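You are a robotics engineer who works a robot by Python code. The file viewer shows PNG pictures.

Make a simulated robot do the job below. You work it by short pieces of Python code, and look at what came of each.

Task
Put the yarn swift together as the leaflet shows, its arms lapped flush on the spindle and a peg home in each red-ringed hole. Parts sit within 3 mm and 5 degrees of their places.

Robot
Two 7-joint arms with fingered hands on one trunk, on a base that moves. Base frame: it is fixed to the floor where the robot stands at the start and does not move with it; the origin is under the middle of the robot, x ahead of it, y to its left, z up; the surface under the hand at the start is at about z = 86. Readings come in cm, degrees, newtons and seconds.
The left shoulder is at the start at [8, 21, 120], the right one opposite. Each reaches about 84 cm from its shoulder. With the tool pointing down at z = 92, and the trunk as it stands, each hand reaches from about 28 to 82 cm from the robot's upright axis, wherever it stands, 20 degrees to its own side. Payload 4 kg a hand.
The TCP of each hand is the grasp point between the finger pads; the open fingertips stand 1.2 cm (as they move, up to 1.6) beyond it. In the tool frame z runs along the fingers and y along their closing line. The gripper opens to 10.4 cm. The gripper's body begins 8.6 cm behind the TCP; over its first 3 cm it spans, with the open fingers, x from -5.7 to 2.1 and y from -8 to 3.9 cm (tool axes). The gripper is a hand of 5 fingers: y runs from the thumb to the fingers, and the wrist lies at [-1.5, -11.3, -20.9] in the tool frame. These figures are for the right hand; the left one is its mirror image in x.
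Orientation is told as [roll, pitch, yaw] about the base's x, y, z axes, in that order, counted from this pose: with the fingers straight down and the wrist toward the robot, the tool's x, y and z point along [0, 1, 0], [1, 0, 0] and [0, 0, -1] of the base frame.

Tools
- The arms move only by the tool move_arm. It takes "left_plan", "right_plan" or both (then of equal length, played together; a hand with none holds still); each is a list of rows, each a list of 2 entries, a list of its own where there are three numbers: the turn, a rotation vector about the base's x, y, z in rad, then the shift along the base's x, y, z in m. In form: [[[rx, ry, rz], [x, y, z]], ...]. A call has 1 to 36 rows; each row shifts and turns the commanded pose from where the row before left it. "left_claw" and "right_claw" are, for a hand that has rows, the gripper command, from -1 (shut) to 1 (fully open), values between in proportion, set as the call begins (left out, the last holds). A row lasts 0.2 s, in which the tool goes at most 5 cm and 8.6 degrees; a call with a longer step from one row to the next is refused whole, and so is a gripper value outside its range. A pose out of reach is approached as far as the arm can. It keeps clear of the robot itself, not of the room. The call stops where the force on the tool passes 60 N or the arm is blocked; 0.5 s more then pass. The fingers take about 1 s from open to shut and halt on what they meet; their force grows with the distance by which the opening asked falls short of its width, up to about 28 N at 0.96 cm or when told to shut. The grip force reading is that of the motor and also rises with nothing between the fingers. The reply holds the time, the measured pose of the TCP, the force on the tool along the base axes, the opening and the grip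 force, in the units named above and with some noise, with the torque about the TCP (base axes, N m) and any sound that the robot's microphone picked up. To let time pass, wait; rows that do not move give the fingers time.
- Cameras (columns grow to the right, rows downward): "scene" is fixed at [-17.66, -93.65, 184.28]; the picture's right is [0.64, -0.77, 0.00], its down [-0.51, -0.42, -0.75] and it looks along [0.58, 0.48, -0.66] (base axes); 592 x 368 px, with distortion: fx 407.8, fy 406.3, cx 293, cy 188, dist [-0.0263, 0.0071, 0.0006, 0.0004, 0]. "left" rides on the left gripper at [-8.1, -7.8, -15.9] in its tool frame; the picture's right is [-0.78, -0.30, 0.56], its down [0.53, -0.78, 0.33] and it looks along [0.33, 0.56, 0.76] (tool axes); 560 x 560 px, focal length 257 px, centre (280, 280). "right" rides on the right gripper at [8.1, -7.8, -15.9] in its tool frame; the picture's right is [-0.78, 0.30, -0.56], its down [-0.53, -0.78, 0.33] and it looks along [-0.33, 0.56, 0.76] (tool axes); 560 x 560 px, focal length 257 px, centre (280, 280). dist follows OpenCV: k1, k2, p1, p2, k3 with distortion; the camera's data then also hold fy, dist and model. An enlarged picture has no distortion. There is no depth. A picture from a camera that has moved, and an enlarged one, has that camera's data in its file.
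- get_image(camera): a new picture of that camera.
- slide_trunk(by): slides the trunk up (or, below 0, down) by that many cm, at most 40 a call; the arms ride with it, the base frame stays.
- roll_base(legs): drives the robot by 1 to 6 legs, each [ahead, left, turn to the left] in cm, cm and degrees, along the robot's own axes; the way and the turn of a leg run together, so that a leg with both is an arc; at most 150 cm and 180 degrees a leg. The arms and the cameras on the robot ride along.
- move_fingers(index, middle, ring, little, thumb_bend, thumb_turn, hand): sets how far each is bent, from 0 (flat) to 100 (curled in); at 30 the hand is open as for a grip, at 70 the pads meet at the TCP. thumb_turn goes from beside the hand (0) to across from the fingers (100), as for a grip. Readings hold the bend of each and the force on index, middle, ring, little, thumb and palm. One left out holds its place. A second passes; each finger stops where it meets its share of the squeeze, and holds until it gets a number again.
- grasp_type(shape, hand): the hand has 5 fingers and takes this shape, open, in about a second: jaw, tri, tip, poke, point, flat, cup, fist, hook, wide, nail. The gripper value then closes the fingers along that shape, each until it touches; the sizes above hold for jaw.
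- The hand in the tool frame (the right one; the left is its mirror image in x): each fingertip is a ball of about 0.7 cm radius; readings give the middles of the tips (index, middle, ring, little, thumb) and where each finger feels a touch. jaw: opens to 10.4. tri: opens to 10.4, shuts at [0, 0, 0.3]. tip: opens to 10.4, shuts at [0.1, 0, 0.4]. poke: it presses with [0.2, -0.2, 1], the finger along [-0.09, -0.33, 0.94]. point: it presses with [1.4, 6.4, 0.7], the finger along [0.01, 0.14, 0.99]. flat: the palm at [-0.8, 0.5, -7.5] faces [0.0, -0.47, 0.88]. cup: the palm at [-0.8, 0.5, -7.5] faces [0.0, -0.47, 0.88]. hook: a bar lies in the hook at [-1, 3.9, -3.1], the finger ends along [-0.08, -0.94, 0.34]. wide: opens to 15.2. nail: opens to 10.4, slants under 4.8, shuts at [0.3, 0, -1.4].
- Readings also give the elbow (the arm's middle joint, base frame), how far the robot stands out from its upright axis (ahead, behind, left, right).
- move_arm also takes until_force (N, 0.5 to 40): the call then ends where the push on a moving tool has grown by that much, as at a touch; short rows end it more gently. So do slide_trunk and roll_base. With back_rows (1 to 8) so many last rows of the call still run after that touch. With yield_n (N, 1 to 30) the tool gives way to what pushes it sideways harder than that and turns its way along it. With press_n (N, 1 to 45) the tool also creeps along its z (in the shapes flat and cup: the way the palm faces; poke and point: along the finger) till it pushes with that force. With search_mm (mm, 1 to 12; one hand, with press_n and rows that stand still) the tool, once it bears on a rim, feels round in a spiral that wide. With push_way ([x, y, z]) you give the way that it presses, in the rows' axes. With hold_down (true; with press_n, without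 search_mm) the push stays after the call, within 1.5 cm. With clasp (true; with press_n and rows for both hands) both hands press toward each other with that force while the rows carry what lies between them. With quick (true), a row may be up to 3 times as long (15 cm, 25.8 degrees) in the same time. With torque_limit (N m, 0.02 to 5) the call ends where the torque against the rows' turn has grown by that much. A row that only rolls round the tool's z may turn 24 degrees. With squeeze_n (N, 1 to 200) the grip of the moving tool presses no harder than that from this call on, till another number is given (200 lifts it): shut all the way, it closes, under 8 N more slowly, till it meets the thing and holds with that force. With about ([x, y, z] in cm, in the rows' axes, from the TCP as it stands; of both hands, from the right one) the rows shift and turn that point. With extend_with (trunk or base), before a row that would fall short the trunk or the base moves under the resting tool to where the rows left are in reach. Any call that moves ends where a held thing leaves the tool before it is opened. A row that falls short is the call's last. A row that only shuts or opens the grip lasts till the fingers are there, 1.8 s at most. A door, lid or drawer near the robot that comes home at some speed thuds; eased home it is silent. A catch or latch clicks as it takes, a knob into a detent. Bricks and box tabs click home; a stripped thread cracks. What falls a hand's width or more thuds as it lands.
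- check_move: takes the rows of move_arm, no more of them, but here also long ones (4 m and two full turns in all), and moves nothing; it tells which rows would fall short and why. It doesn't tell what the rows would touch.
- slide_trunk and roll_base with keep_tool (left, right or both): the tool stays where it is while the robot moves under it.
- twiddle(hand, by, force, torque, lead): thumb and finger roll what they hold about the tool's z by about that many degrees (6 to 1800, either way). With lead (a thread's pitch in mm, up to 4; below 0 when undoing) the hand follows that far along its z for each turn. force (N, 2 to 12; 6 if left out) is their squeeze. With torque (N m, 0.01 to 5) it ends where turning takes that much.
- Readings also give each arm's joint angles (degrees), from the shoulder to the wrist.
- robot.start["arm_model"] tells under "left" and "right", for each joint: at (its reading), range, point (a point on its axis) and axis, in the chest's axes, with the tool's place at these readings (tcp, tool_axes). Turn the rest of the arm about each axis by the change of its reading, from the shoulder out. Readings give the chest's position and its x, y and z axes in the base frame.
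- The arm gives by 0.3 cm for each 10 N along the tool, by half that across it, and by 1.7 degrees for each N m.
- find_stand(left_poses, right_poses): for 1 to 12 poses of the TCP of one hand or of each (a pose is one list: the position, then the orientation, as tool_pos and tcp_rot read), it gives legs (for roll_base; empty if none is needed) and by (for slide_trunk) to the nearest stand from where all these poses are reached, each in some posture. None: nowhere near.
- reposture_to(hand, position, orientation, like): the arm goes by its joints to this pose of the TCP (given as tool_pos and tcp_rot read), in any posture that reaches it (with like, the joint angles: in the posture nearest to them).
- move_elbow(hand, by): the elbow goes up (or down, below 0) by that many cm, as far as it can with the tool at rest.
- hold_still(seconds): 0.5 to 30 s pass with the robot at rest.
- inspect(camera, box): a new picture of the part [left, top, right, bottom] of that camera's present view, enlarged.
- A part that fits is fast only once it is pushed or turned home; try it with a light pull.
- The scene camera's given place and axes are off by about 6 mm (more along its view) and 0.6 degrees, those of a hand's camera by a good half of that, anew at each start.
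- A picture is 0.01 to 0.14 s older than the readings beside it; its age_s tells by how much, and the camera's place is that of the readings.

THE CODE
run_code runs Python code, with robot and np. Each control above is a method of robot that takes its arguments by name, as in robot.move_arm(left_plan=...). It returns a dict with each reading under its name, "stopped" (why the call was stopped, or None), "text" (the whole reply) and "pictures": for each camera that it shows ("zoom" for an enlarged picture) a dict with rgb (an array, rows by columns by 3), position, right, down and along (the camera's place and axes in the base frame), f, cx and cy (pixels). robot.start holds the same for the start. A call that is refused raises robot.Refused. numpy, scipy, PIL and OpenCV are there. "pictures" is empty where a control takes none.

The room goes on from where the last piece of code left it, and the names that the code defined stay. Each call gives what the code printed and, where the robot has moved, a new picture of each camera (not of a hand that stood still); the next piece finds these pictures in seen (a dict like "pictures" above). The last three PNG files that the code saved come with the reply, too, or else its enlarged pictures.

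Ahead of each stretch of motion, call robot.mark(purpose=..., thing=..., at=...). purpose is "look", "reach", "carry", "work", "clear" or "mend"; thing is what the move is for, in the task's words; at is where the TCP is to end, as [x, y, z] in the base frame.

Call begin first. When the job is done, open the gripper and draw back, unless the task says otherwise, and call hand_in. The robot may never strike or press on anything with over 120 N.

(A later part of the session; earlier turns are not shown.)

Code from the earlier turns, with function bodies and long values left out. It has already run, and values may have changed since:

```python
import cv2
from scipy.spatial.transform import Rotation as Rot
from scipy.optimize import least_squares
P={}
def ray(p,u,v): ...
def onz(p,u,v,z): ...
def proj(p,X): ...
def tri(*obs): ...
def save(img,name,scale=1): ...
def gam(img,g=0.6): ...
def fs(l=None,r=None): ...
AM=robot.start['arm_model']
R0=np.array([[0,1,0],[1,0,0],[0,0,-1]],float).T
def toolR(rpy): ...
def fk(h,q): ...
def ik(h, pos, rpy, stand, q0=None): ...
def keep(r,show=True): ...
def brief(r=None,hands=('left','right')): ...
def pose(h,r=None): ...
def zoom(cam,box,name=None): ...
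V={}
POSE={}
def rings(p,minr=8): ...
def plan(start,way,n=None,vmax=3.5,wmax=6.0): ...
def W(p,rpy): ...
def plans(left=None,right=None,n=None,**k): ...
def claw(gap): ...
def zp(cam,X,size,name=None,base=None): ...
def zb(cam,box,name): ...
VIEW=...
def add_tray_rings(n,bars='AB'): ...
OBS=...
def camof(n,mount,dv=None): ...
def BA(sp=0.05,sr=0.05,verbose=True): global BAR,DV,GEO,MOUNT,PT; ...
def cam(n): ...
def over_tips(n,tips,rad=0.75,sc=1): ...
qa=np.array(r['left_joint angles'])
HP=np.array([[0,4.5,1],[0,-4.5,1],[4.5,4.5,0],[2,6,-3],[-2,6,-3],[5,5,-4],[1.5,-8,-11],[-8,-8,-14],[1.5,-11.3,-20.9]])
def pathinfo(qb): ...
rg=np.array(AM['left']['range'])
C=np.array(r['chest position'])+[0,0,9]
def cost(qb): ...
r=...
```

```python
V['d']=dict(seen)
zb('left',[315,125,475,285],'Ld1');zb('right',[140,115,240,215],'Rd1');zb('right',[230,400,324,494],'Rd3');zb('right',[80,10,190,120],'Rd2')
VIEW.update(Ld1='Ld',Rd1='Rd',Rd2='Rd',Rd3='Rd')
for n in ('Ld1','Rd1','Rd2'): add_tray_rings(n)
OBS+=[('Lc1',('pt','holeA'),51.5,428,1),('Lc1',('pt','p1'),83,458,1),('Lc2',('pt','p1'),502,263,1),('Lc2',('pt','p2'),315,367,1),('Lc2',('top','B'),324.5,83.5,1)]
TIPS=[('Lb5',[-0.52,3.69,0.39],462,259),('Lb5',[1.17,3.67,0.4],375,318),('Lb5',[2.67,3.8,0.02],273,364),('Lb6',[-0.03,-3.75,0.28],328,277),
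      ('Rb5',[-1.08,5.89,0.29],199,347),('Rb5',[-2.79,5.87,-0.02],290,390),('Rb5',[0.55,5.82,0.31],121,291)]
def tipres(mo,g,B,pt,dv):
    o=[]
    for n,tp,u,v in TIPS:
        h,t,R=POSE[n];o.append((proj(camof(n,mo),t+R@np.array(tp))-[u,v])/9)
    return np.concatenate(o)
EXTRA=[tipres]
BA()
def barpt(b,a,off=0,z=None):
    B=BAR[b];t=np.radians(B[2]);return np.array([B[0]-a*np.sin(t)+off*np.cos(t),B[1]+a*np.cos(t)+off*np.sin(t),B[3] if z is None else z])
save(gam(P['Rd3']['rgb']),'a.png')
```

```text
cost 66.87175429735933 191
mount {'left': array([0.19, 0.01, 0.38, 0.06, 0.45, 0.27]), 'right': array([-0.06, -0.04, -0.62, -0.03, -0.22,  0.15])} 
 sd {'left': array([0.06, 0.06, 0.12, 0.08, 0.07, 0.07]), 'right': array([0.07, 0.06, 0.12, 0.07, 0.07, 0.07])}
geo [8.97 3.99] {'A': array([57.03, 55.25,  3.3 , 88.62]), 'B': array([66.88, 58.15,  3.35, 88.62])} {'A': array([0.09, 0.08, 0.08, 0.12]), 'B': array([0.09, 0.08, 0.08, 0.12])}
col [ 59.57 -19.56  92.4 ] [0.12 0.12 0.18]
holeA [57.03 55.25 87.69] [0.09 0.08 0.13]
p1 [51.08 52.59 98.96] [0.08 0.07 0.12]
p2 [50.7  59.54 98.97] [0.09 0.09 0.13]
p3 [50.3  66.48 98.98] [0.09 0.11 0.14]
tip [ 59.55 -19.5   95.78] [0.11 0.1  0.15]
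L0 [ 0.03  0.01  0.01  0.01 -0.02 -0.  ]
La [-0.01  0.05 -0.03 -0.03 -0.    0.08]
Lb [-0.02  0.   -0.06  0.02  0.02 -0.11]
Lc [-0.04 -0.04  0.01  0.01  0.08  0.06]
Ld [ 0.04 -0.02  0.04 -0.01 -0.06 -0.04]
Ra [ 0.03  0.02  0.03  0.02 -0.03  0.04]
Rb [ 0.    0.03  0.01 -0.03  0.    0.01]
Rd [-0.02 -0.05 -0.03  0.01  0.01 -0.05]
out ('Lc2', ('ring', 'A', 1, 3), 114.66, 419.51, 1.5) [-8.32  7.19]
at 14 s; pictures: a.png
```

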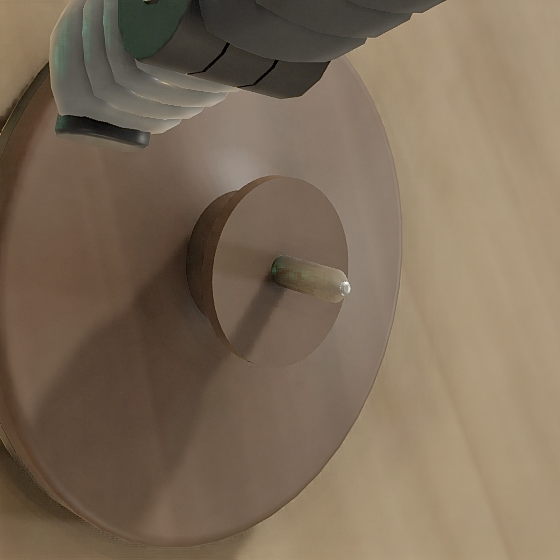

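```python
OBS=[o for o in OBS if not (o[0]=='Lc2' and o[1]==('ring','A',1,3))]
OBS+=[('Rd3',('pt','tip'),345.5,288.5,1)]
GA=barpt('A',2.8,1.1,88.15);rA=[0,2,3.3];print(GA)
robot.mark(purpose="reach",thing="lower arm (notch up) in the tray",at=GA.tolist())
d=plans(left=[W([54,57.3,103.5],[0,0,3.3]),W(GA+[0,0,13.3],rA),W(GA+[0,0,9],rA),W(GA+[0,0,3],rA)],vmax=2.8)
c=robot.check_move(**d);print(c['text'])
if c['text'].startswith('every'):
    r=keep(robot.move_arm(**d))
    print(r['left_elbow'])
    zb('right',[70,0,170,100],'Re1')
    save(gam(P['Re1']['rgb']),'a.png')
```

```text
[57.97 58.11 88.15]
every row is in reach
left fingertips at the last pose, as now bent (base frame): [[61.7, 57.7, 90.6], [61.6, 59.4, 90.6], [61.7, 61.0, 91.0], [61.7, 62.5, 92.2], [54.2, 57.9, 91.0]]
t 17.2 stopped None base [8.38, 22.06, -0.1] chest [8.29, 22.04, 133.84]
left [57.99, 58.02, 91.11] [0.0, 1.7, 3.2] F [0.3, 1.1, 0.2] T [0.0, 0.0, 0.01] gap 5.95 ff [0.0, 0.1, 0.0, 0.0, 0.1, 0.0] q [-19.6, 26.2, 64.8, 86.6, 0.7, -71.9, -45.3]
right [48.35, -0.2, 120.76] [0.2, 0.1, 45.1] F [0.0, -1.0, -0.7] T [0.02, -0.03, -0.01] gap 10.36 ff [0.0, 0.1, 0.0, 0.1, 0.1, 0.1] q [64.4, 64.9, -49.1, 116.3, 84.4, -99.1, -4.6]
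[27.27, 37.48, 106.79]
at 17 s; pictures: scene, left, a.png
```

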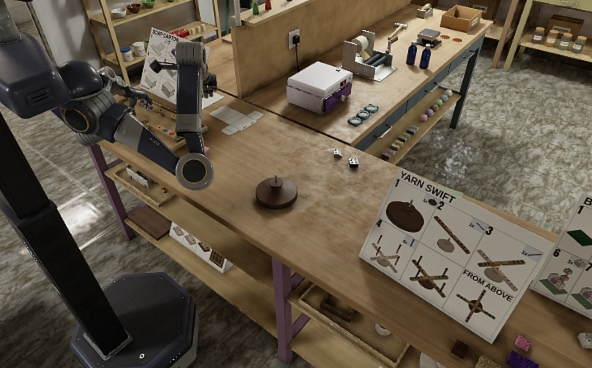

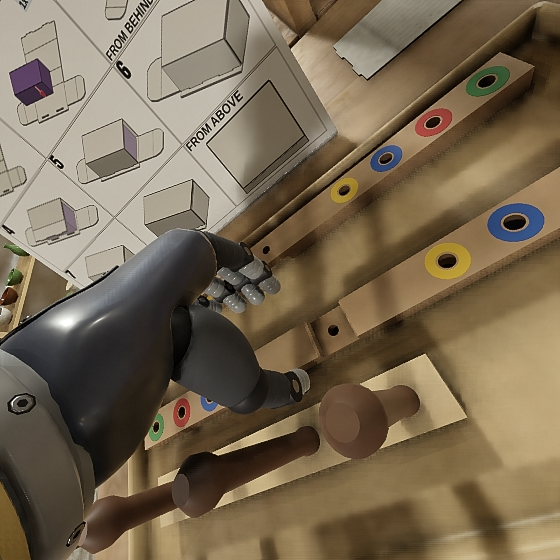

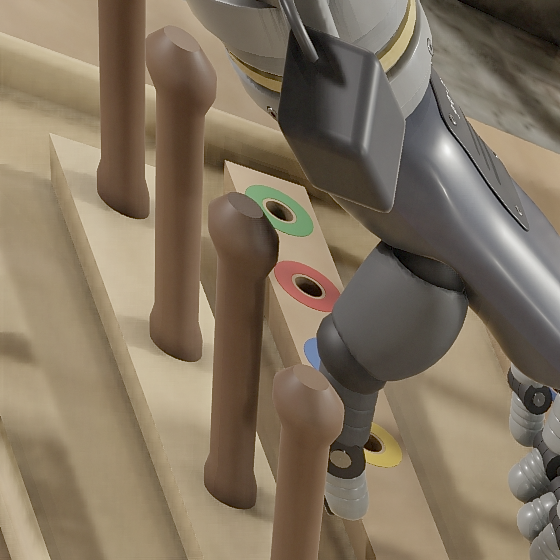

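```python
V['e']=dict(seen)
zb('left',[320,50,530,260],'Le1');zb('left',[400,170,560,330],'Le2');zb('left',[280,280,380,380],'Le3');zb('left',[130,360,230,460],'Le4')
VIEW.update(Le1='Le',Le2='Le',Le3='Le',Le4='Le')
for n in ('Le1','Le2','Le4'): add_tray_rings(n)
def darkspot(p,u,v,rad,frac=0.5):
    g=cv2.GaussianBlur(p['rgb'].astype(np.float32).mean(2),(3,3),0);yy,xx=np.mgrid[:g.shape[0],:g.shape[1]];dd=np.hypot(xx-u,yy-v)
    lo=np.percentile(g[dd<rad*0.5],30);hi=np.median(g[(dd>rad*1.3)&(dd<rad*1.7)])
    m=((g<lo+(hi-lo)*frac)&(dd<rad*1.6)).astype(np.uint8)
    k=max(cv2.findContours(m,cv2.RETR_EXTERNAL,cv2.CHAIN_APPROX_NONE)[0],key=cv2.contourArea)
    return cv2.fitEllipse(cv2.convexHull(k)) 
uv=proj(cam('Le3'),PT['holeA']);e=darkspot(P['Le3'],*uv,32);print(uv,e)
OBS.append(('Le3',('pt','holeA'),*e[0],1.5))
BA()
GA=barpt('A',2.8,1.1,BAR['A'][3]-0.47);print(GA)
r=keep(robot.move_arm(**plans(left=[W(GA,rA)],n=5),until_force=3))
if not r['stopped']:
    r=keep(robot.move_arm(left_plan=[[[0,0,0],[0,0,0]]],left_claw=-1))
    print(r['text'])
```

```text
[302.32 283.99] ((298.7572326660156, 282.76727294921875), (59.146324157714844, 61.556697845458984), 27.53133773803711)
cost 45.64979058496844 207
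mount {'left': array([0.2 , 0.01, 0.38, 0.05, 0.42, 0.26]), 'right': array([-0.06, -0.04, -0.62, -0.03, -0.21,  0.16])} 
 sd {'left': array([0.06, 0.06, 0.12, 0.07, 0.06, 0.07]), 'right': array([0.07, 0.06, 0.12, 0.06, 0.07, 0.07])}
geo [8.98 3.99] {'A': array([57.05, 55.27,  3.28, 88.61]), 'B': array([66.9 , 58.17,  3.33, 88.62])} {'A': array([0.08, 0.07, 0.08, 0.11]), 'B': array([0.09, 0.07, 0.08, 0.12])}
col [ 59.58 -19.59  92.37] [0.12 0.12 0.17]
holeA [57.04 55.28 87.67] [0.08 0.07 0.13]
p1 [51.1  52.6  98.96] [0.08 0.07 0.11]
p2 [50.71 59.56 98.96] [0.08 0.08 0.13]
p3 [50.31 66.5  98.98] [0.09 0.1  0.13]
tip [ 59.56 -19.55  95.75] [0.11 0.09 0.14]
L0 [ 0.03  0.01  0.01  0.   -0.02 -0.01]
La [-0.01  0.06 -0.03 -0.03 -0.    0.06]
Lb [-0.02  0.01 -0.06  0.02  0.02 -0.14]
Lc [-0.03 -0.03  0.01  0.01  0.08  0.03]
Ld [ 0.04 -0.02  0.04 -0.   -0.06 -0.06]
Le [-0.02 -0.02 -0.    0.    0.01  0.07]
Ra [ 0.04  0.03  0.04  0.02 -0.03  0.04]
Rb [-0.01  0.02  0.03 -0.05  0.    0.01]
Rd [-0.01 -0.05 -0.05  0.02  0.01 -0.05]
[57.99 58.13 88.14]
t 19.0 stopped None base [8.38, 22.06, -0.1] chest [8.29, 22.04, 133.84]
left [58.02, 58.24, 88.1] [0.0, 1.7, 3.2] F [-0.2, -0.2, -1.1] T [0.02, -0.01, -0.01] gap 5.95 ff [0.0, 0.0, 0.0, 0.0, 0.0, 0.1] q [-19.0, 24.5, 65.1, 82.0, 2.7, -66.8, -46.5]
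right [48.35, -0.2, 120.76] [0.2, 0.1, 45.1] F [-0.6, -0.1, 0.3] T [0.01, 0.0, -0.04] gap 10.36 ff [0.0, 0.1, 0.1, 0.0, 0.0, 0.1] q [64.4, 64.9, -49.1, 116.3, 84.4, -99.1, -4.6]
t 21.7 stopped None base [8.38, 22.06, -0.1] chest [8.24, 22.03, 133.84]
left [58.04, 58.17, 88.31] [0.0, 1.7, 3.2] F [-1.2, 1.4, 2.4] T [-0.05, -0.07, -0.11] gap 0.96 ff [17.2, 7.9, 4.1, 0.0, 30.1, 0.0] q [-19.1, 24.5, 65.1, 82.1, 2.8, -66.9, -46.5]
right [48.33, -0.21, 120.76] [0.2, 0.1, 45.1] F [-0.1, 0.0, -0.3] T [-0.02, -0.03, 0.01] gap 10.36 ff [0.1, 0.0, 0.0, 0.0, 0.1, 0.0] q [64.3, 64.9, -49.1, 116.3, 84.4, -99.1, -4.6]
t: 21.7
left_tool_pos: [58.04, 58.17, 88.31]
left_tcp_rot: [0.0, 1.7, 3.2]
left_ft_force: [-1.2, 1.4, 2.4]
left_mean force: [-0.02, 0.17, 0.34]
left_torque: [-0.05, -0.07, -0.11]
left_finger_gap: 0.96
left_finger_force: 28.3
left_shape: jaw
left_bend: [68.0, 69.0, 69.0, 71.0, 55.0, 100.0]
left_finger forces: [17.2, 7.9, 4.1, 0.0, 30.1, 0.0]
left_fingertips: [[-0.63, 0.79, 0.48], [1.19, 0.79, 0.32], [2.83, 0.77, 0.06], [4.28, 0.35, -1.24], [-0.04, -3.05, 0.31]]
left_touch: [[-0.72, 0.39, 0.47], [1.3, 0.4, 0.36], [2.77, 0.29, 0.12], -, [-0.01, -2.55, 0.27]]
left_joint angles: [-19.1, 24.5, 65.1, 82.1, 2.8, -66.9, -46.5]
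left_elbow: [26.43, 37.33, 106.38]
right_tool_pos: [48.33, -0.21, 120.76]
right_tcp_rot: [0.2, 0.1, 45.1]
right_ft_force: [-0.1, 0.0, -0.3]
right_mean force: [-0.15, -0.01, -0.05]
right_torque: [-0.02, -0.03, 0.01]
right_finger_gap: 10.36
right_finger_force: 0.1
right_shape: jaw
right_bend: [30.0, 30.0, 30.0, 30.0, 30.0, 97.0]
right_finger forces: [0.1, 0.0, 0.0, 0.0, 0.1, 0.0]
right_fingertips: [[0.55, 5.82, 0.31], [-1.08, 5.89, 0.29], [-2.79, 5.87, -0.02], [-4.23, 5.69, -2.03], [0.01, -5.83, 0.19]]
right_joint angles: [64.3, 64.9, -49.1, 116.3, 84.4, -99.1, -4.6]
right_elbow: [26.01, -23.76, 119.76]
left joints allow a turn about the tool's z of: [110.0, -160.0]
trunk travel left (down, up): [-71.5, 12.5]
robot x, y, heading: [8.38, 22.06, -0.1]
stands out: [55.0, 27.0, 42.5, 53.3]
chest position: [8.24, 22.03, 133.84]
chest axes: [[1.0, 0.0013, -0.0018], [-0.0013, 1.0, 0.0005], [0.0018, -0.0005, 1.0]]
at 22 s; pictures: scene, left, 073_zoom.png, 074_zoom.png, 075_zoom.png
```

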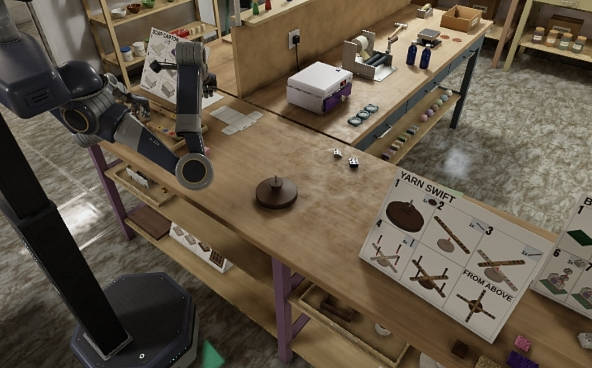

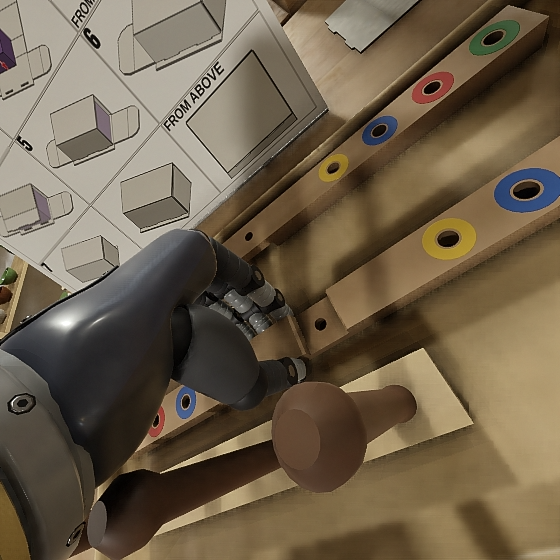

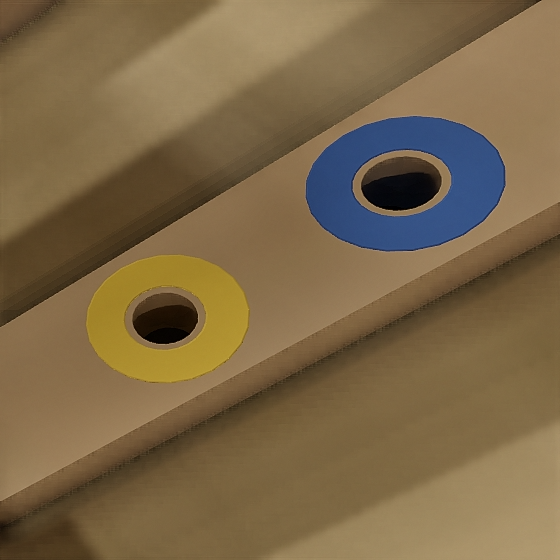

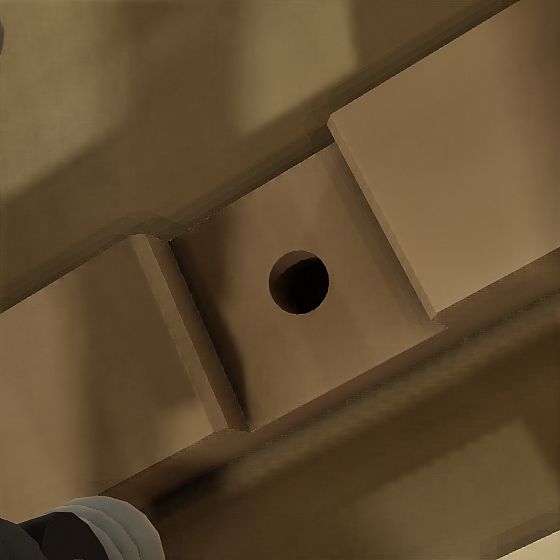

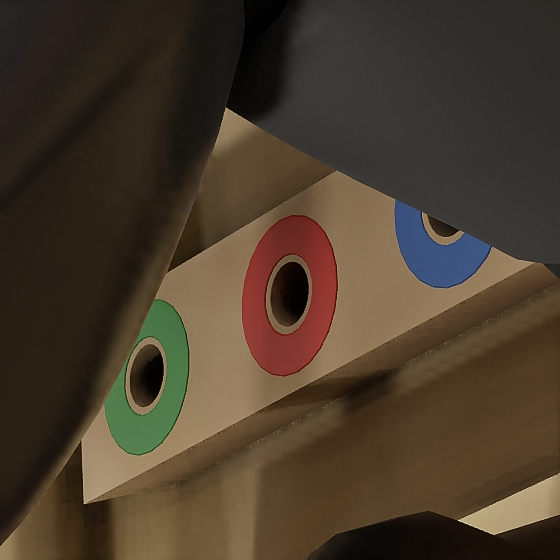

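```python
robot.mark(purpose="carry",thing="lower arm (notch up) to the spindle",at=[58.3,58.1,103])
p0,Rq=pose('left')
r=keep(robot.move_arm(**plans(left=[(p0+[0.1,0,2],Rq),(p0+[0.3,0,14.7],Rq)],vmax=2.2)))
print(r['left_touch'],r['left_fingertips'])
zb('left',[400,135,560,295],'Lf1');zb('left',[270,275,370,375],'Lf2');zb('left',[130,355,230,455],'Lf3')
save(np.hstack([gam(P[n]['rgb']) for n in ('Lf1','Lf2','Lf3')]),'a.png')
```

```text
t 24.0 stopped None base [8.38, 22.06, -0.1] chest [8.33, 22.06, 133.86]
left [58.36, 58.13, 102.72] [0.1, 2.1, 3.3] F [0.9, 0.0, -1.7] T [0.07, 0.0, 0.01] gap 0.82 ff [17.8, 9.1, 3.6, 0.0, 30.4, 0.0] q [-14.5, 38.6, 58.2, 97.7, -9.4, -91.4, -44.8]
right [48.36, -0.19, 120.76] [0.2, 0.1, 45.1] F [-0.3, 0.0, 0.4] T [-0.01, -0.06, -0.05] gap 10.36 ff [0.0, 0.1, 0.0, 0.0, 0.1, 0.0] q [64.4, 64.9, -49.1, 116.4, 84.4, -99.1, -4.6]
[[-0.61, 0.55, 0.47], [1.2, 0.43, 0.47], [2.69, 0.3, 0.0], None, [-0.12, -2.51, 0.3]] [[-0.58, 0.83, 0.45], [1.19, 0.78, 0.48], [2.83, 0.77, 0.06], [4.3, 0.17, -1.26], [-0.13, -2.99, 0.36]]
at 24 s; pictures: scene, left, a.png
```

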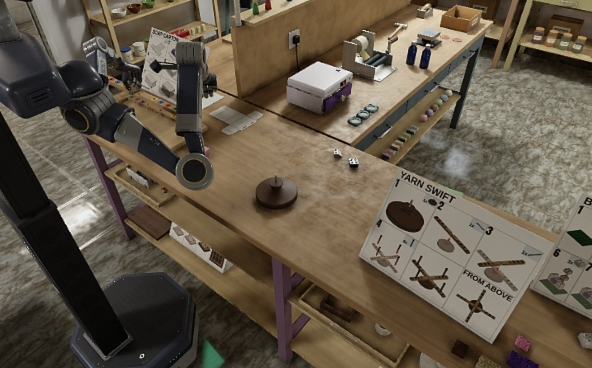

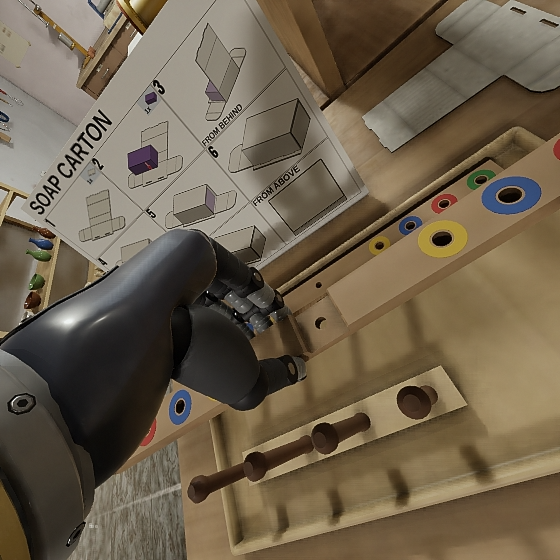

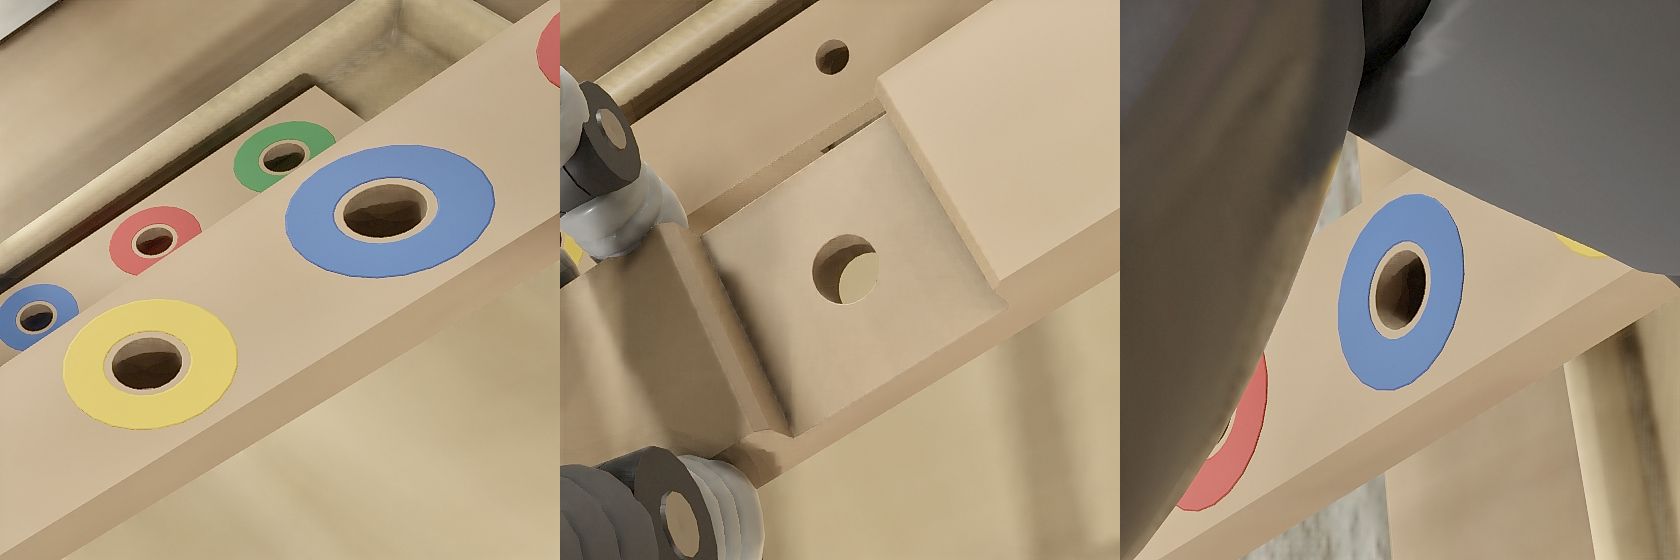

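```python
from scipy.ndimage import map_coordinates
RR=1.25
def ringedge(p,c,Xc,Rb,rad=RR,win=0.35,npt=72):
    """sub-pixel outer edge of a coloured ring near its predicted place"""
    img=p['rgb'].astype(np.float32);out=[]
    ts=np.linspace(-win,win,57)
    for a in np.linspace(0,2*np.pi,npt,endpoint=False):
        X=Xc+np.outer(rad+ts,Rb@[np.cos(a),np.sin(a),0]);uv=proj(c,X)
        if uv.min()<1 or uv[:,0].max()>img.shape[1]-2 or uv[:,1].max()>img.shape[0]-2: continue
        col=np.stack([map_coordinates(img[...,k],[uv[:,1],uv[:,0]],order=1) for k in range(3)],1)
        ch=col/(col.sum(1,keepdims=True)+1e-3)
        ci=np.median(ch[:6],0);dv=np.linalg.norm(ch-ci,axis=1)
        wood=np.array([0.44,0.335,0.225])
        if np.linalg.norm(ci-wood)<0.07: continue
        D=np.linalg.norm(ci-wood);k=np.argmax(dv>D*0.5)
        if k<3 or k>50: continue
        co=np.median(ch[k+3:k+7],0)
        if np.linalg.norm(co-wood)>0.06: continue
        h=np.linalg.norm(co-ci)/2;k=np.argmax(dv>h)
        if k<1: continue
        f=(h-dv[k-1])/(dv[k]-dv[k-1]);out.append(uv[k-1]+(uv[k]-uv[k-1])*f)
    return np.array(out).reshape(-1,2)
def backp(c,uv,X,Rb):
    uv=np.atleast_2d(uv);D=c['along']+np.outer((uv[:,0]-c['cx'])/c['f'],c['right'])+np.outer((uv[:,1]-c['cy'])/c['f'],c['down'])
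    n=Rb[:,2];t=((X-c['position'])@n)/(D@n);return (c['position']+D*t[:,None]-X)@Rb
def fitbar(ringlist,pts,X0,Rb0,prior=None,it=3,cams=None):
    """bar frame: origin middle of top face, y along the bar, z up. ringlist: (pic, a, [u,v])"""
    X,Rb=np.array(X0,float),Rb0.copy();cm=lambda n:(cams[n] if cams and n in cams else cam(n))
    for k in range(it+1):
        E=[] if k==0 else [(n,a,ringedge(P[n],cm(n),X+Rb@[0,a,0],Rb)) for n,a,*_ in ringlist]
        def f(x):
            Xx=X+x[:3];Rx=Rot.from_rotvec(x[3:6]/57.3).as_matrix()@Rb;o=[]
            for n,a,e in E:
                if len(e): q=backp(cm(n),e,Xx,Rx);o.append((np.hypot(q[:,0],q[:,1]-a)-RR-x[6])/0.03)
            if k==0:
                for it_ in ringlist:
                    if len(it_)>2: o.append((proj(cm(it_[0]),Xx+Rx@[0,it_[1],0])-it_[2])/2)
                o.append((Xx-X0)/1);o.append(x[3:6]/3)
            for n,q,uv,s in pts: o.append((proj(cm(n),Xx+Rx@np.array(q,float))-uv)/s)
            o.append([x[6]/0.02])
            if prior: o.append(np.atleast_1d(prior(Xx,Rx)))
            return np.concatenate(o)
        s=least_squares(f,np.zeros(7),loss='soft_l1');X=X+s.x[:3];Rb=Rot.from_rotvec(s.x[3:6]/57.3).as_matrix()@Rb
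    sd=np.sqrt(np.diag(np.linalg.inv(s.jac.T@s.jac)))
    print('n',[len(e) for _,_,e in E],'rms',np.sqrt(np.mean(s.fun**2)).round(2),'dr',s.x[6].round(3),'sd',sd[:6],'pts',[proj(cm(n),X+Rb@np.array(q,float))-uv for n,q,uv,_ in pts])
    return X,Rb
def eul(Rb): return Rot.from_matrix(Rb).as_euler('xyz',degrees=True)
def Rz(a): return Rot.from_euler('z',a,degrees=True).as_matrix()
# check on the arm as it lay
X,Rb=fitbar([('Le2',-9),('Le2',-13),('Le4',17),('Le4',21),('Le4',13)],[('Le3',[0,0,-0.9],[298.8,282.8],1.5)],barpt('A',0),Rz(3.3));print(X,eul(Rb))
for uv in [(329,119),(436,318),(338,116),(136,235),(214,432)]: print(backp(cam('Le3'),uv,X,Rb))
for uv in [(172,241),(249,432),(446,327),(334,144),(269,283),(329,283),(299,250),(299,315)]: print('floor',backp(cam('Le3'),uv,X-[0,0,0.9],Rb))
t,Rt=pose('left')
X,Rb=fitbar([('Lf1',-9,[146.5,363]),('Lf1',-13,[385.5,210]),('Lf1',-17),('Lf3',13,[280,290]),('Lf3',17)],[('Lf2',[0,0,-0.9],[285.5,269.5],1.5)],barpt('A',0)+[0.3,0,14.5],Rz(3.3))
print(X,eul(Rb));HX=Rt.T@(X-t);HR=Rt.T@Rb;print('in hand',HX)
```

```text
n [72, 72, 72, 54, 29] rms 0.88 dr -0.01 sd [0.   0.01 0.01 0.04 0.25 0.02] pts [array([-2.  , -1.23])]
[57.09 55.31 88.6 ] [-0.08  0.11  3.18]
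[[ 1.44 -1.66  0.  ]]
[[-1.56 -1.67  0.  ]]
[[ 1.41 -1.79 -0.  ]]
[[1.44 1.58 0.  ]]
[[-1.51  1.66  0.  ]]
floor [[ 1.45  1.44 -0.  ]]
floor [[-1.5   1.54 -0.  ]]
floor [[-1.49 -1.54  0.  ]]
floor [[ 1.45 -1.37  0.  ]]
floor [[ 0.18  0.37 -0.  ]]
floor [[-0.24 -0.4   0.  ]]
floor [[ 0.37 -0.23 -0.  ]]
floor [[-0.42  0.18 -0.  ]]
n [72, 72, 0, 72, 24] rms 0.24 dr -0.004 sd [0.   0.01 0.01 0.06 0.29 0.03] pts [array([-1.57, -1.55])]
[ 57.46  55.16 102.78] [4.38 2.58 7.2 ]
in hand [-2.91 -1.07 -0.03]
at 24 s; pictures: none, as the robot has not moved
```

```python
robot.mark(purpose="carry",thing="lower arm (notch up) to the spindle",at=[58.4,14,102.7])
r=keep(robot.roll_base(legs=[[0,-44,0]]))
def inhand(tag,kind='A',show=True):
    global HX,HR
    t,Rt=pose('left')
    zb('left',[400,135,560,295],tag+'1');zb('left',[265,275,365,375],tag+'2');zb('left',[130,355,230,455],tag+'3')
    X,Rb=t+Rt@HX,Rt@HR
    X,Rb=fitbar([(tag+'1',-9),(tag+'1',-13),(tag+'3',13),(tag+'3',17)],[],X,Rb,it=4)
    HX=Rt.T@(X-t);HR=Rt.T@Rb
    print('bar',X,eul(Rb),'in hand',HX,eul(R0@HR))
    if show:
        ims=[]
        for k in '123':
            n=tag+k;im=gam(P[n]['rgb']).copy()
            for a,z,rad in [(0,-0.9 if kind=='A' else 0,0.44)]+[(a,0,RR) for a in (-9,-13,13,17)]:
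                th=np.linspace(0,2*np.pi,24);uv=proj(cam(n),X+np.c_[rad*np.cos(th),a+rad*np.sin(th),z+0*th]@Rb.T)
                for q in uv:
                    if np.abs(q).max()<2000: cv2.circle(im,tuple(np.round(q).astype(int)),1,(255,0,255),-1)
            ims.append(im)
        save(np.hstack(ims),'a.png')
    return X,Rb
print('before',HX,eul(R0@HR))
X,Rb=inhand('Lg')
```

```text
t 26.6 stopped None base [7.82, -22.14, 0.1] chest [8.36, -22.47, 133.97]
left [58.4, 14.13, 102.72] [0.3, 2.0, 3.3] F [0.1, 0.0, -2.0] T [0.07, -0.04, 0.02] gap 0.75 ff [18.1, 9.0, 3.7, 0.0, 30.9, 0.1] q [-14.1, 38.7, 58.2, 97.3, -9.4, -91.3, -45.0]
right [48.4, -44.39, 120.72] [0.3, 0.0, 45.1] F [-0.3, -0.2, -1.0] T [0.02, 0.0, 0.01] gap 10.36 ff [0.0, 0.0, 0.0, 0.0, 0.0, 0.1] q [64.2, 65.0, -49.1, 116.5, 84.3, -99.1, -4.3]
before [-2.91 -1.07 -0.03] [4.14 0.5  3.89]
n [72, 72, 72, 15] rms 0.22 dr -0.004 sd [0.   0.01 0.01 0.06 0.29 0.03] pts []
bar [ 57.52  11.11 103.  ] [4.21 2.62 5.65] in hand [-2.96 -1.07 -0.25] [3.83 0.64 2.35]
at 27 s; pictures: scene, right, left, a.png
```

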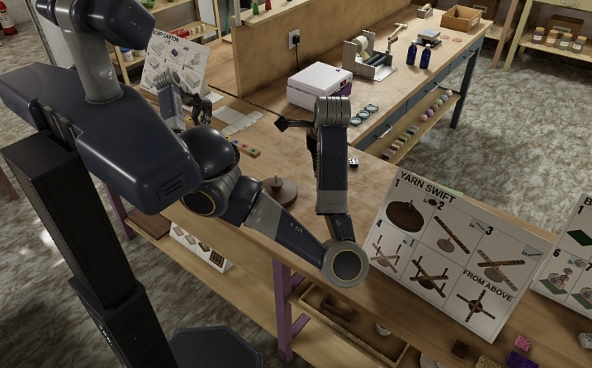

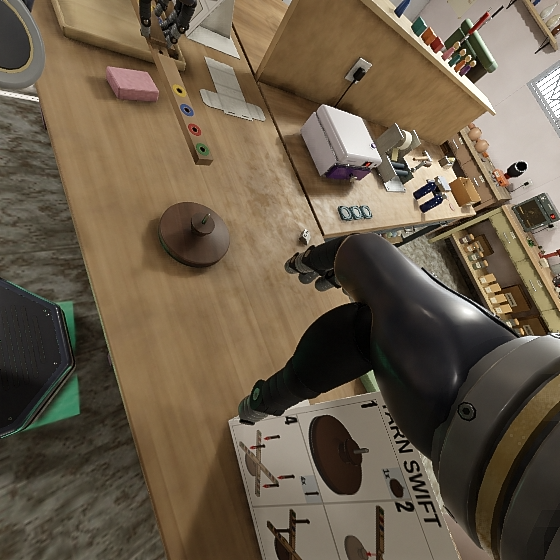

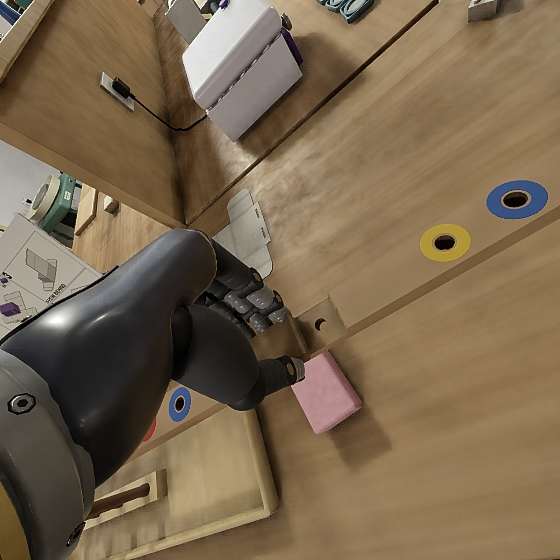

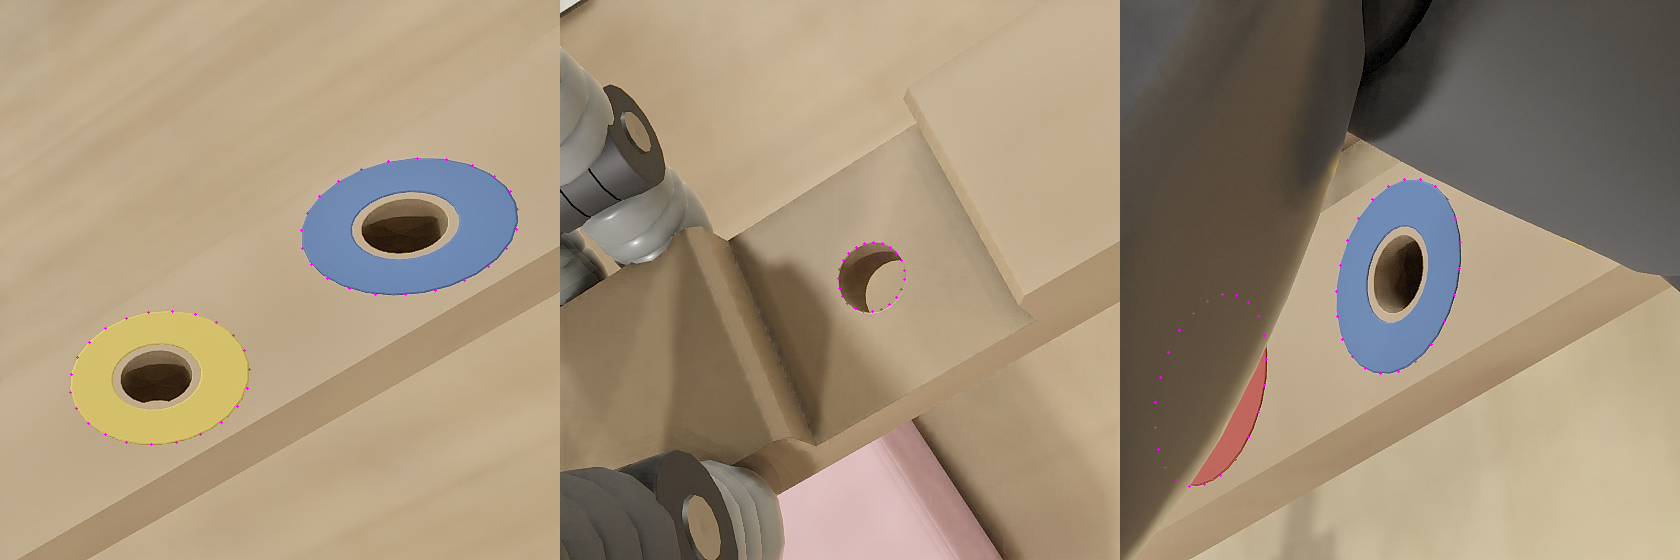

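```python
zb('right',[150,185,244,279],'Rg1');VIEW['Rg1']='Rg'
zb('right',[225,385,400,560],'Rg2')
c=cam('Rg1');print(proj(c,PT['tip']),proj(c,PT['col']))
save(np.hstack([gam(P['Rg1']['rgb']),gam(P['Rg2']['rgb'])]),'a.png')
def handfor(Xb,Rbt):
    Rt=Rbt@HR.T;return (np.array(Xb,float)-Rt@HX,Rt)
YAWA=-72
tgt=handfor([PT['tip'][0],PT['tip'][1],PT['tip'][2]+4.5+1.8],Rz(YAWA));print(tgt[0],eul(tgt[1]@R0.T))
d=plans(left=[tgt]);print(len(d['left_plan']),robot.check_move(**d)['text'])
```

```text
[348.9  170.42] [316.33 224.57]
[ 62.68 -19.78 101.62] [ -3.8   -0.79 -74.3 ]
16 every row is in reach
left fingertips at the last pose, as now bent (base frame): [[62.3, -20.6, 101.2], [63.9, -20.1, 101.1], [65.4, -19.7, 101.4], [66.8, -18.7, 102.6], [61.7, -16.8, 101.4]]
at 27 s; pictures: scene, a.png
```

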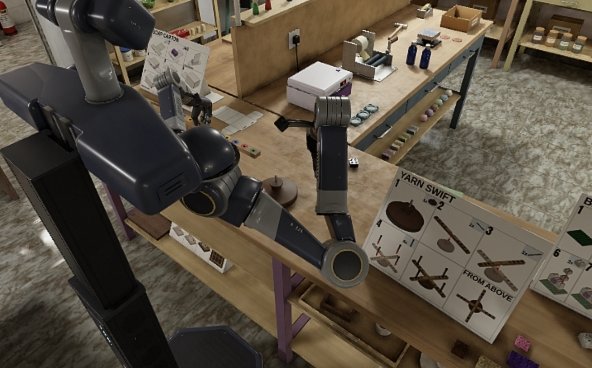

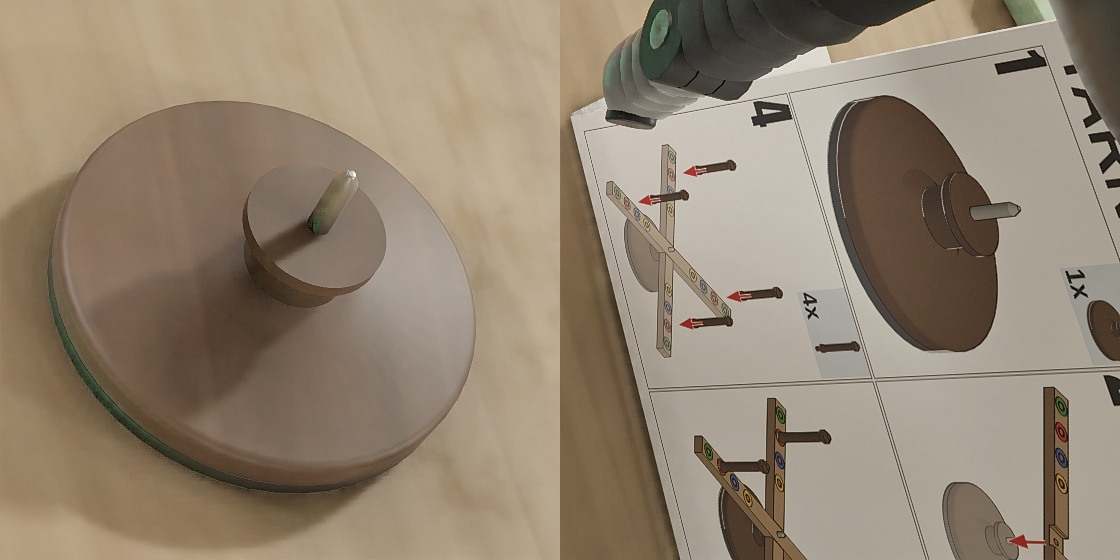

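```python
OBS+=[('Rg1',('pt','tip'),351,173,1.2),('Rg1',('pt','col'),317,226.5,2)]
BA(verbose=False);print(PT['tip'],PT['col'])
tgt=handfor([PT['tip'][0],PT['tip'][1],PT['tip'][2]+4.5+1.8],Rz(YAWA))
robot.mark(purpose="carry",thing="lower arm (notch up) onto the spindle",at=(tgt[0]-[0,0,7.9]).tolist())
r=keep(robot.move_arm(**plans(left=[tgt],vmax=3.0,wmax=5.5)))
X,Rb=inhand('Lh')
cl=robot.get_image(camera='left')['pictures'];cr=robot.get_image(camera='right')['pictures']
zp('left',PT['tip']-[0,0,2],94,'Lh4',base=cl);zp('right',PT['tip']+[0,0,2],110,'Rh1',base=cr)
print(proj(cam('Lh4'),PT['tip']),proj(cam('Lh4'),PT['col']))
save(np.hstack([gam(P['Lh4']['rgb']),gam(P['Rh1']['rgb'])]),'b.png')
```

```text
[ 59.61 -19.58  95.71] [ 59.6  -19.61  92.33]
t 30.7 stopped None base [7.96, -21.98, 0.1] chest [8.52, -22.08, 133.85]
left [62.7, -19.62, 101.65] [-3.9, -1.1, -74.3] F [0.4, 0.2, -0.7] T [-0.03, -0.04, 0.01] gap 0.81 ff [20.2, 7.4, 4.5, 0.0, 32.1, 0.0] q [-30.0, 48.4, 40.7, 66.9, 8.6, -100.4, -72.7]
right [48.46, -44.2, 120.89] [0.2, 0.1, 45.1] F [-1.4, 0.7, -0.7] T [-0.01, 0.01, 0.0] gap 10.36 ff [0.1, 0.0, 0.0, 0.0, 0.0, 0.0] q [64.4, 65.0, -49.0, 116.5, 84.5, -99.2, -4.5]
n [72, 53, 28, 3] rms 0.25 dr -0.003 sd [0.01 0.01 0.01 0.45 0.15 0.04] pts []
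bar [ 59.65 -19.37 101.75] [ -1.4   -0.25 -74.56] in hand [-2.87 -1.06  0.08] [ 2.5   0.87 -0.2 ]
[221.8  260.03] [287.08 300.48]
at 31 s; pictures: scene, left, a.png, b.png
```

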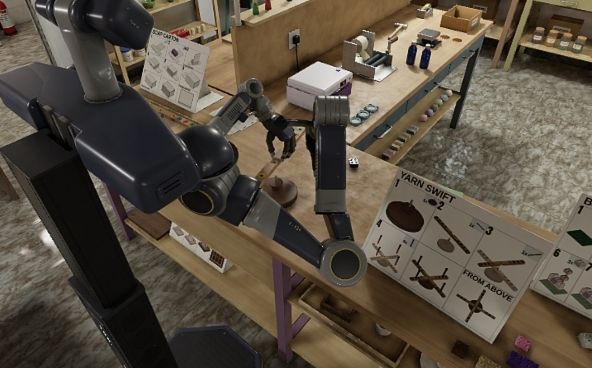

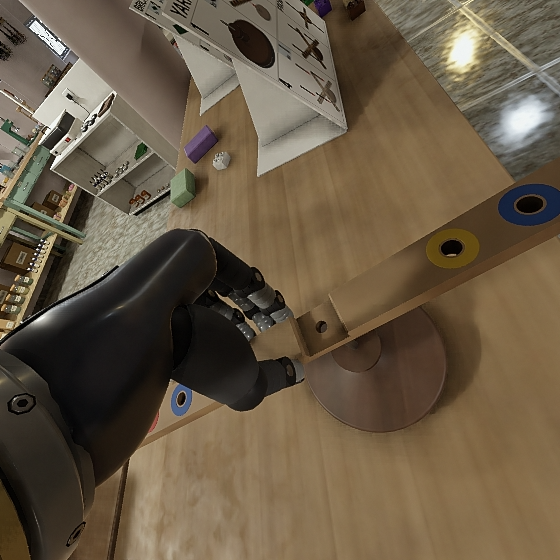

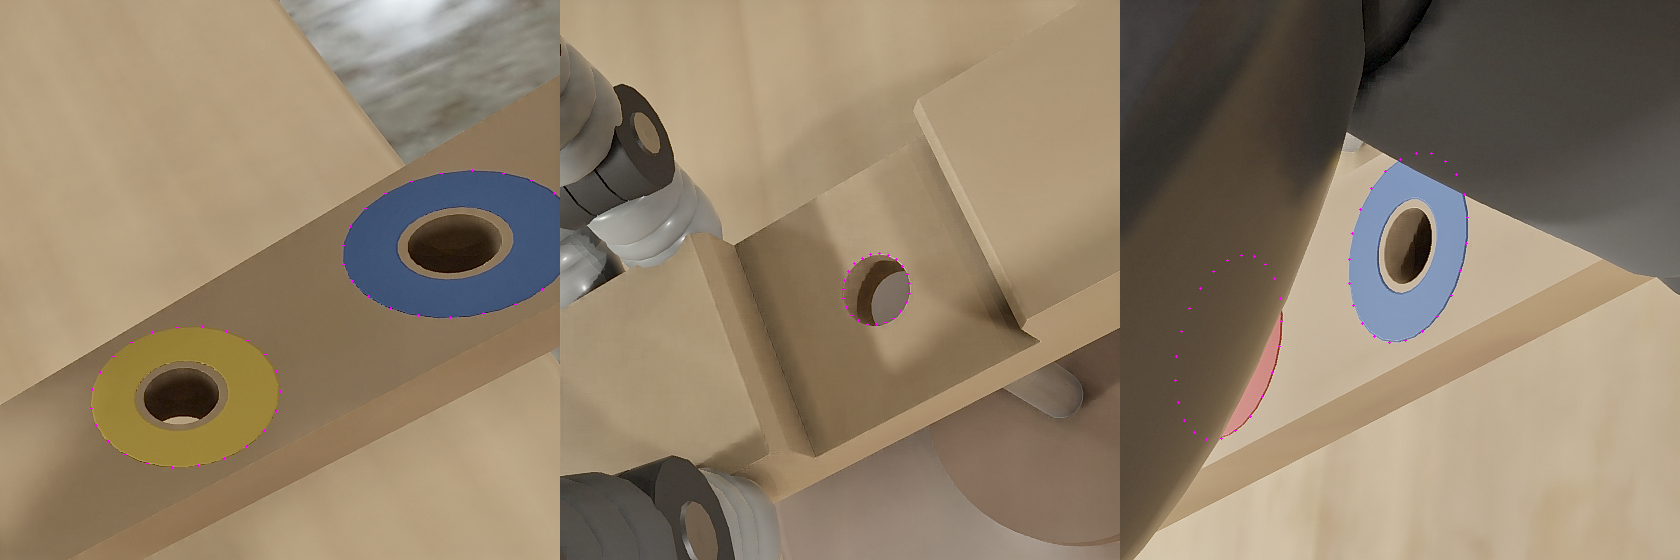

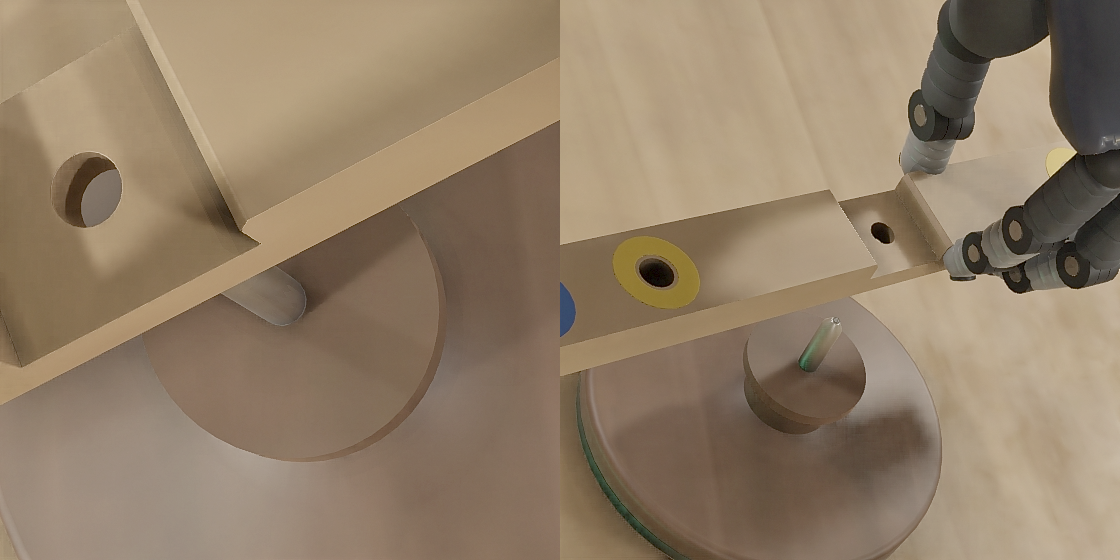

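```python
cL=cam('Lh4');cR=cam('Rh1')
hL,e1=tri((cL,86,189.5),(cR,322,233));sL,e2=tri((cL,283,302),(cR,246.5,364.5));print('hole',hL,e1,'collar',sL,e2)
Hh=X+Rb@[0,0,-0.9];print('hole by rings',Hh)
print('left: hole',onz(cL,86,189.5,Hh[2]),'collar',onz(cL,283,302,PT['col'][2]))
print('right: hole',onz(cR,322,233,Hh[2]),'tip',onz(cR,273,321.5,PT['tip'][2]))
q=np.array([onz(cL,*uv,PT['col'][2]) for uv in [(148,344),(175,400),(225,443),(300,461),(375,437),(420,385),(439,310),(430,250),(403,205)]])
s=least_squares(lambda x:np.hypot(q[:,0]-x[0],q[:,1]-x[1])-x[2],[59.6,-19.6,2.5]);print(s.x,s.fun)
print(rings(P['Rh1']))
for c_,u,v,*_ in rings(P['Rh1']): print(onz(cR,u,v,(X+Rb@[0,-9,0])[2]),X+Rb@[0,-9,0])
```

```text
hole [ 59.61 -19.35 100.86] [0.01 0.01] collar [ 59.69 -19.63  92.16] [0.02 0.02]
hole by rings [ 59.63 -19.38 100.85]
left: hole [ 59.63 -19.36 100.85] collar [ 59.67 -19.6   92.33]
right: hole [ 59.6  -19.34 100.85] tip [ 59.48 -19.79  95.71]
[ 59.66 -19.61   2.38] [-0.02 -0.    0.01  0.03  0.01 -0.03 -0.04  0.01  0.03]
[('g', 245.59, 358.61, np.float64(0.83), 0.0187, 0.225), ('y', 96.51, 272.07, np.float64(0.3), 0.0688, 0.979)]
[ 54.72 -24.74 101.97] [ 50.98 -21.77 101.97]
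[ 50.95 -21.67 101.97] [ 50.98 -21.77 101.97]
at 31 s; pictures: none, as the robot has not moved
```

```python
SP=np.array([59.65,-19.65]);ZC=92.3
t,Rt=pose('left')
yaw=eul(Rb)[2]
tg=handfor([SP[0],SP[1],96.3+1.8],Rz(yaw))
rows=plan((t,Rt),[(tg[0]+[0,0,1.2],tg[1]),tg],n=5)
rows+=[[[0,0,0],[0,0,-0.003]]]*5+[[[0,0,0],[0,0,-0.004]]]*4+[[[0,0,0],[0,0,-0.002]]]*5
print(t,tg[0],tg[0][2]-4.1)
robot.mark(purpose="carry",thing="lower arm (notch up) onto the spindle",at=(tg[0]-[0,0,4.0]).tolist())
r=keep(robot.move_arm(left_plan=rows,until_force=3.5))
print(r['text'][:200])
X,Rb=inhand('Li')
cr=robot.get_image(camera='right')['pictures'];zp('right',PT['tip']-[0,0,1],110,'Ri1',base=cr)
save(gam(P['Ri1']['rgb']),'b.png')
```

```text
[ 62.7  -19.62 101.65] [ 62.7  -19.9   98.07] 93.96631963013247
t 34.0 stopped stopped in row 11 (left hand): the force on the tool changed by as much as was asked; the commanded pose now lies on the row's line, as far along as the tool got base [7.96, -21.98, 0.1] chest [8.51, -22.04, 133.85]
left [62.7, -19.85, 96.74] [-2.4, -0.2, -74.4] F [0.2, 1.4, -0.6] T [0.0, -0.04, -0.08] gap 0.7 ff [19.3, 6.2, 3.9, 0.1, 30.6, 0.0] q [-30.4, 44.1, 40.4, 63.5, 9.9, -92.8, -75.3]
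right [48.45, -44.19, 120.9] [0.2, 0.1, 45.1] F [0.4, 1.1, -0.2] T [-0.01, 0.02, 0.03] gap 10.36 ff [0.0, 0.0, 0.1, 0.1, 0.0, 0.1] q [64.4, 65.0, -49.0, 116.4, 84.5, -99.2, -4.5]
t: 34.0
left_tool_pos: [62.7, -19.85, 96.74]
left_tcp_rot: [-2.4, -0.2, -74.4]
left_ft_force: [0.2, 1.4, -0.6]
left_torque: [0.0, -0.04, -0.08]
left_finger_gap: 0.7
left_finger_force: 27.7
left_shape:
n [72, 72, 57, 4] rms 0.24 dr -0.004 sd [0.01 0.01 0.01 0.34 0.12 0.03] pts []
bar [ 59.68 -19.7   96.83] [  2.18   0.16 -71.09] in hand [-2.87 -0.96  0.03] [4.59 0.22 3.32]
at 34 s; pictures: scene, left, a.png, b.png
```

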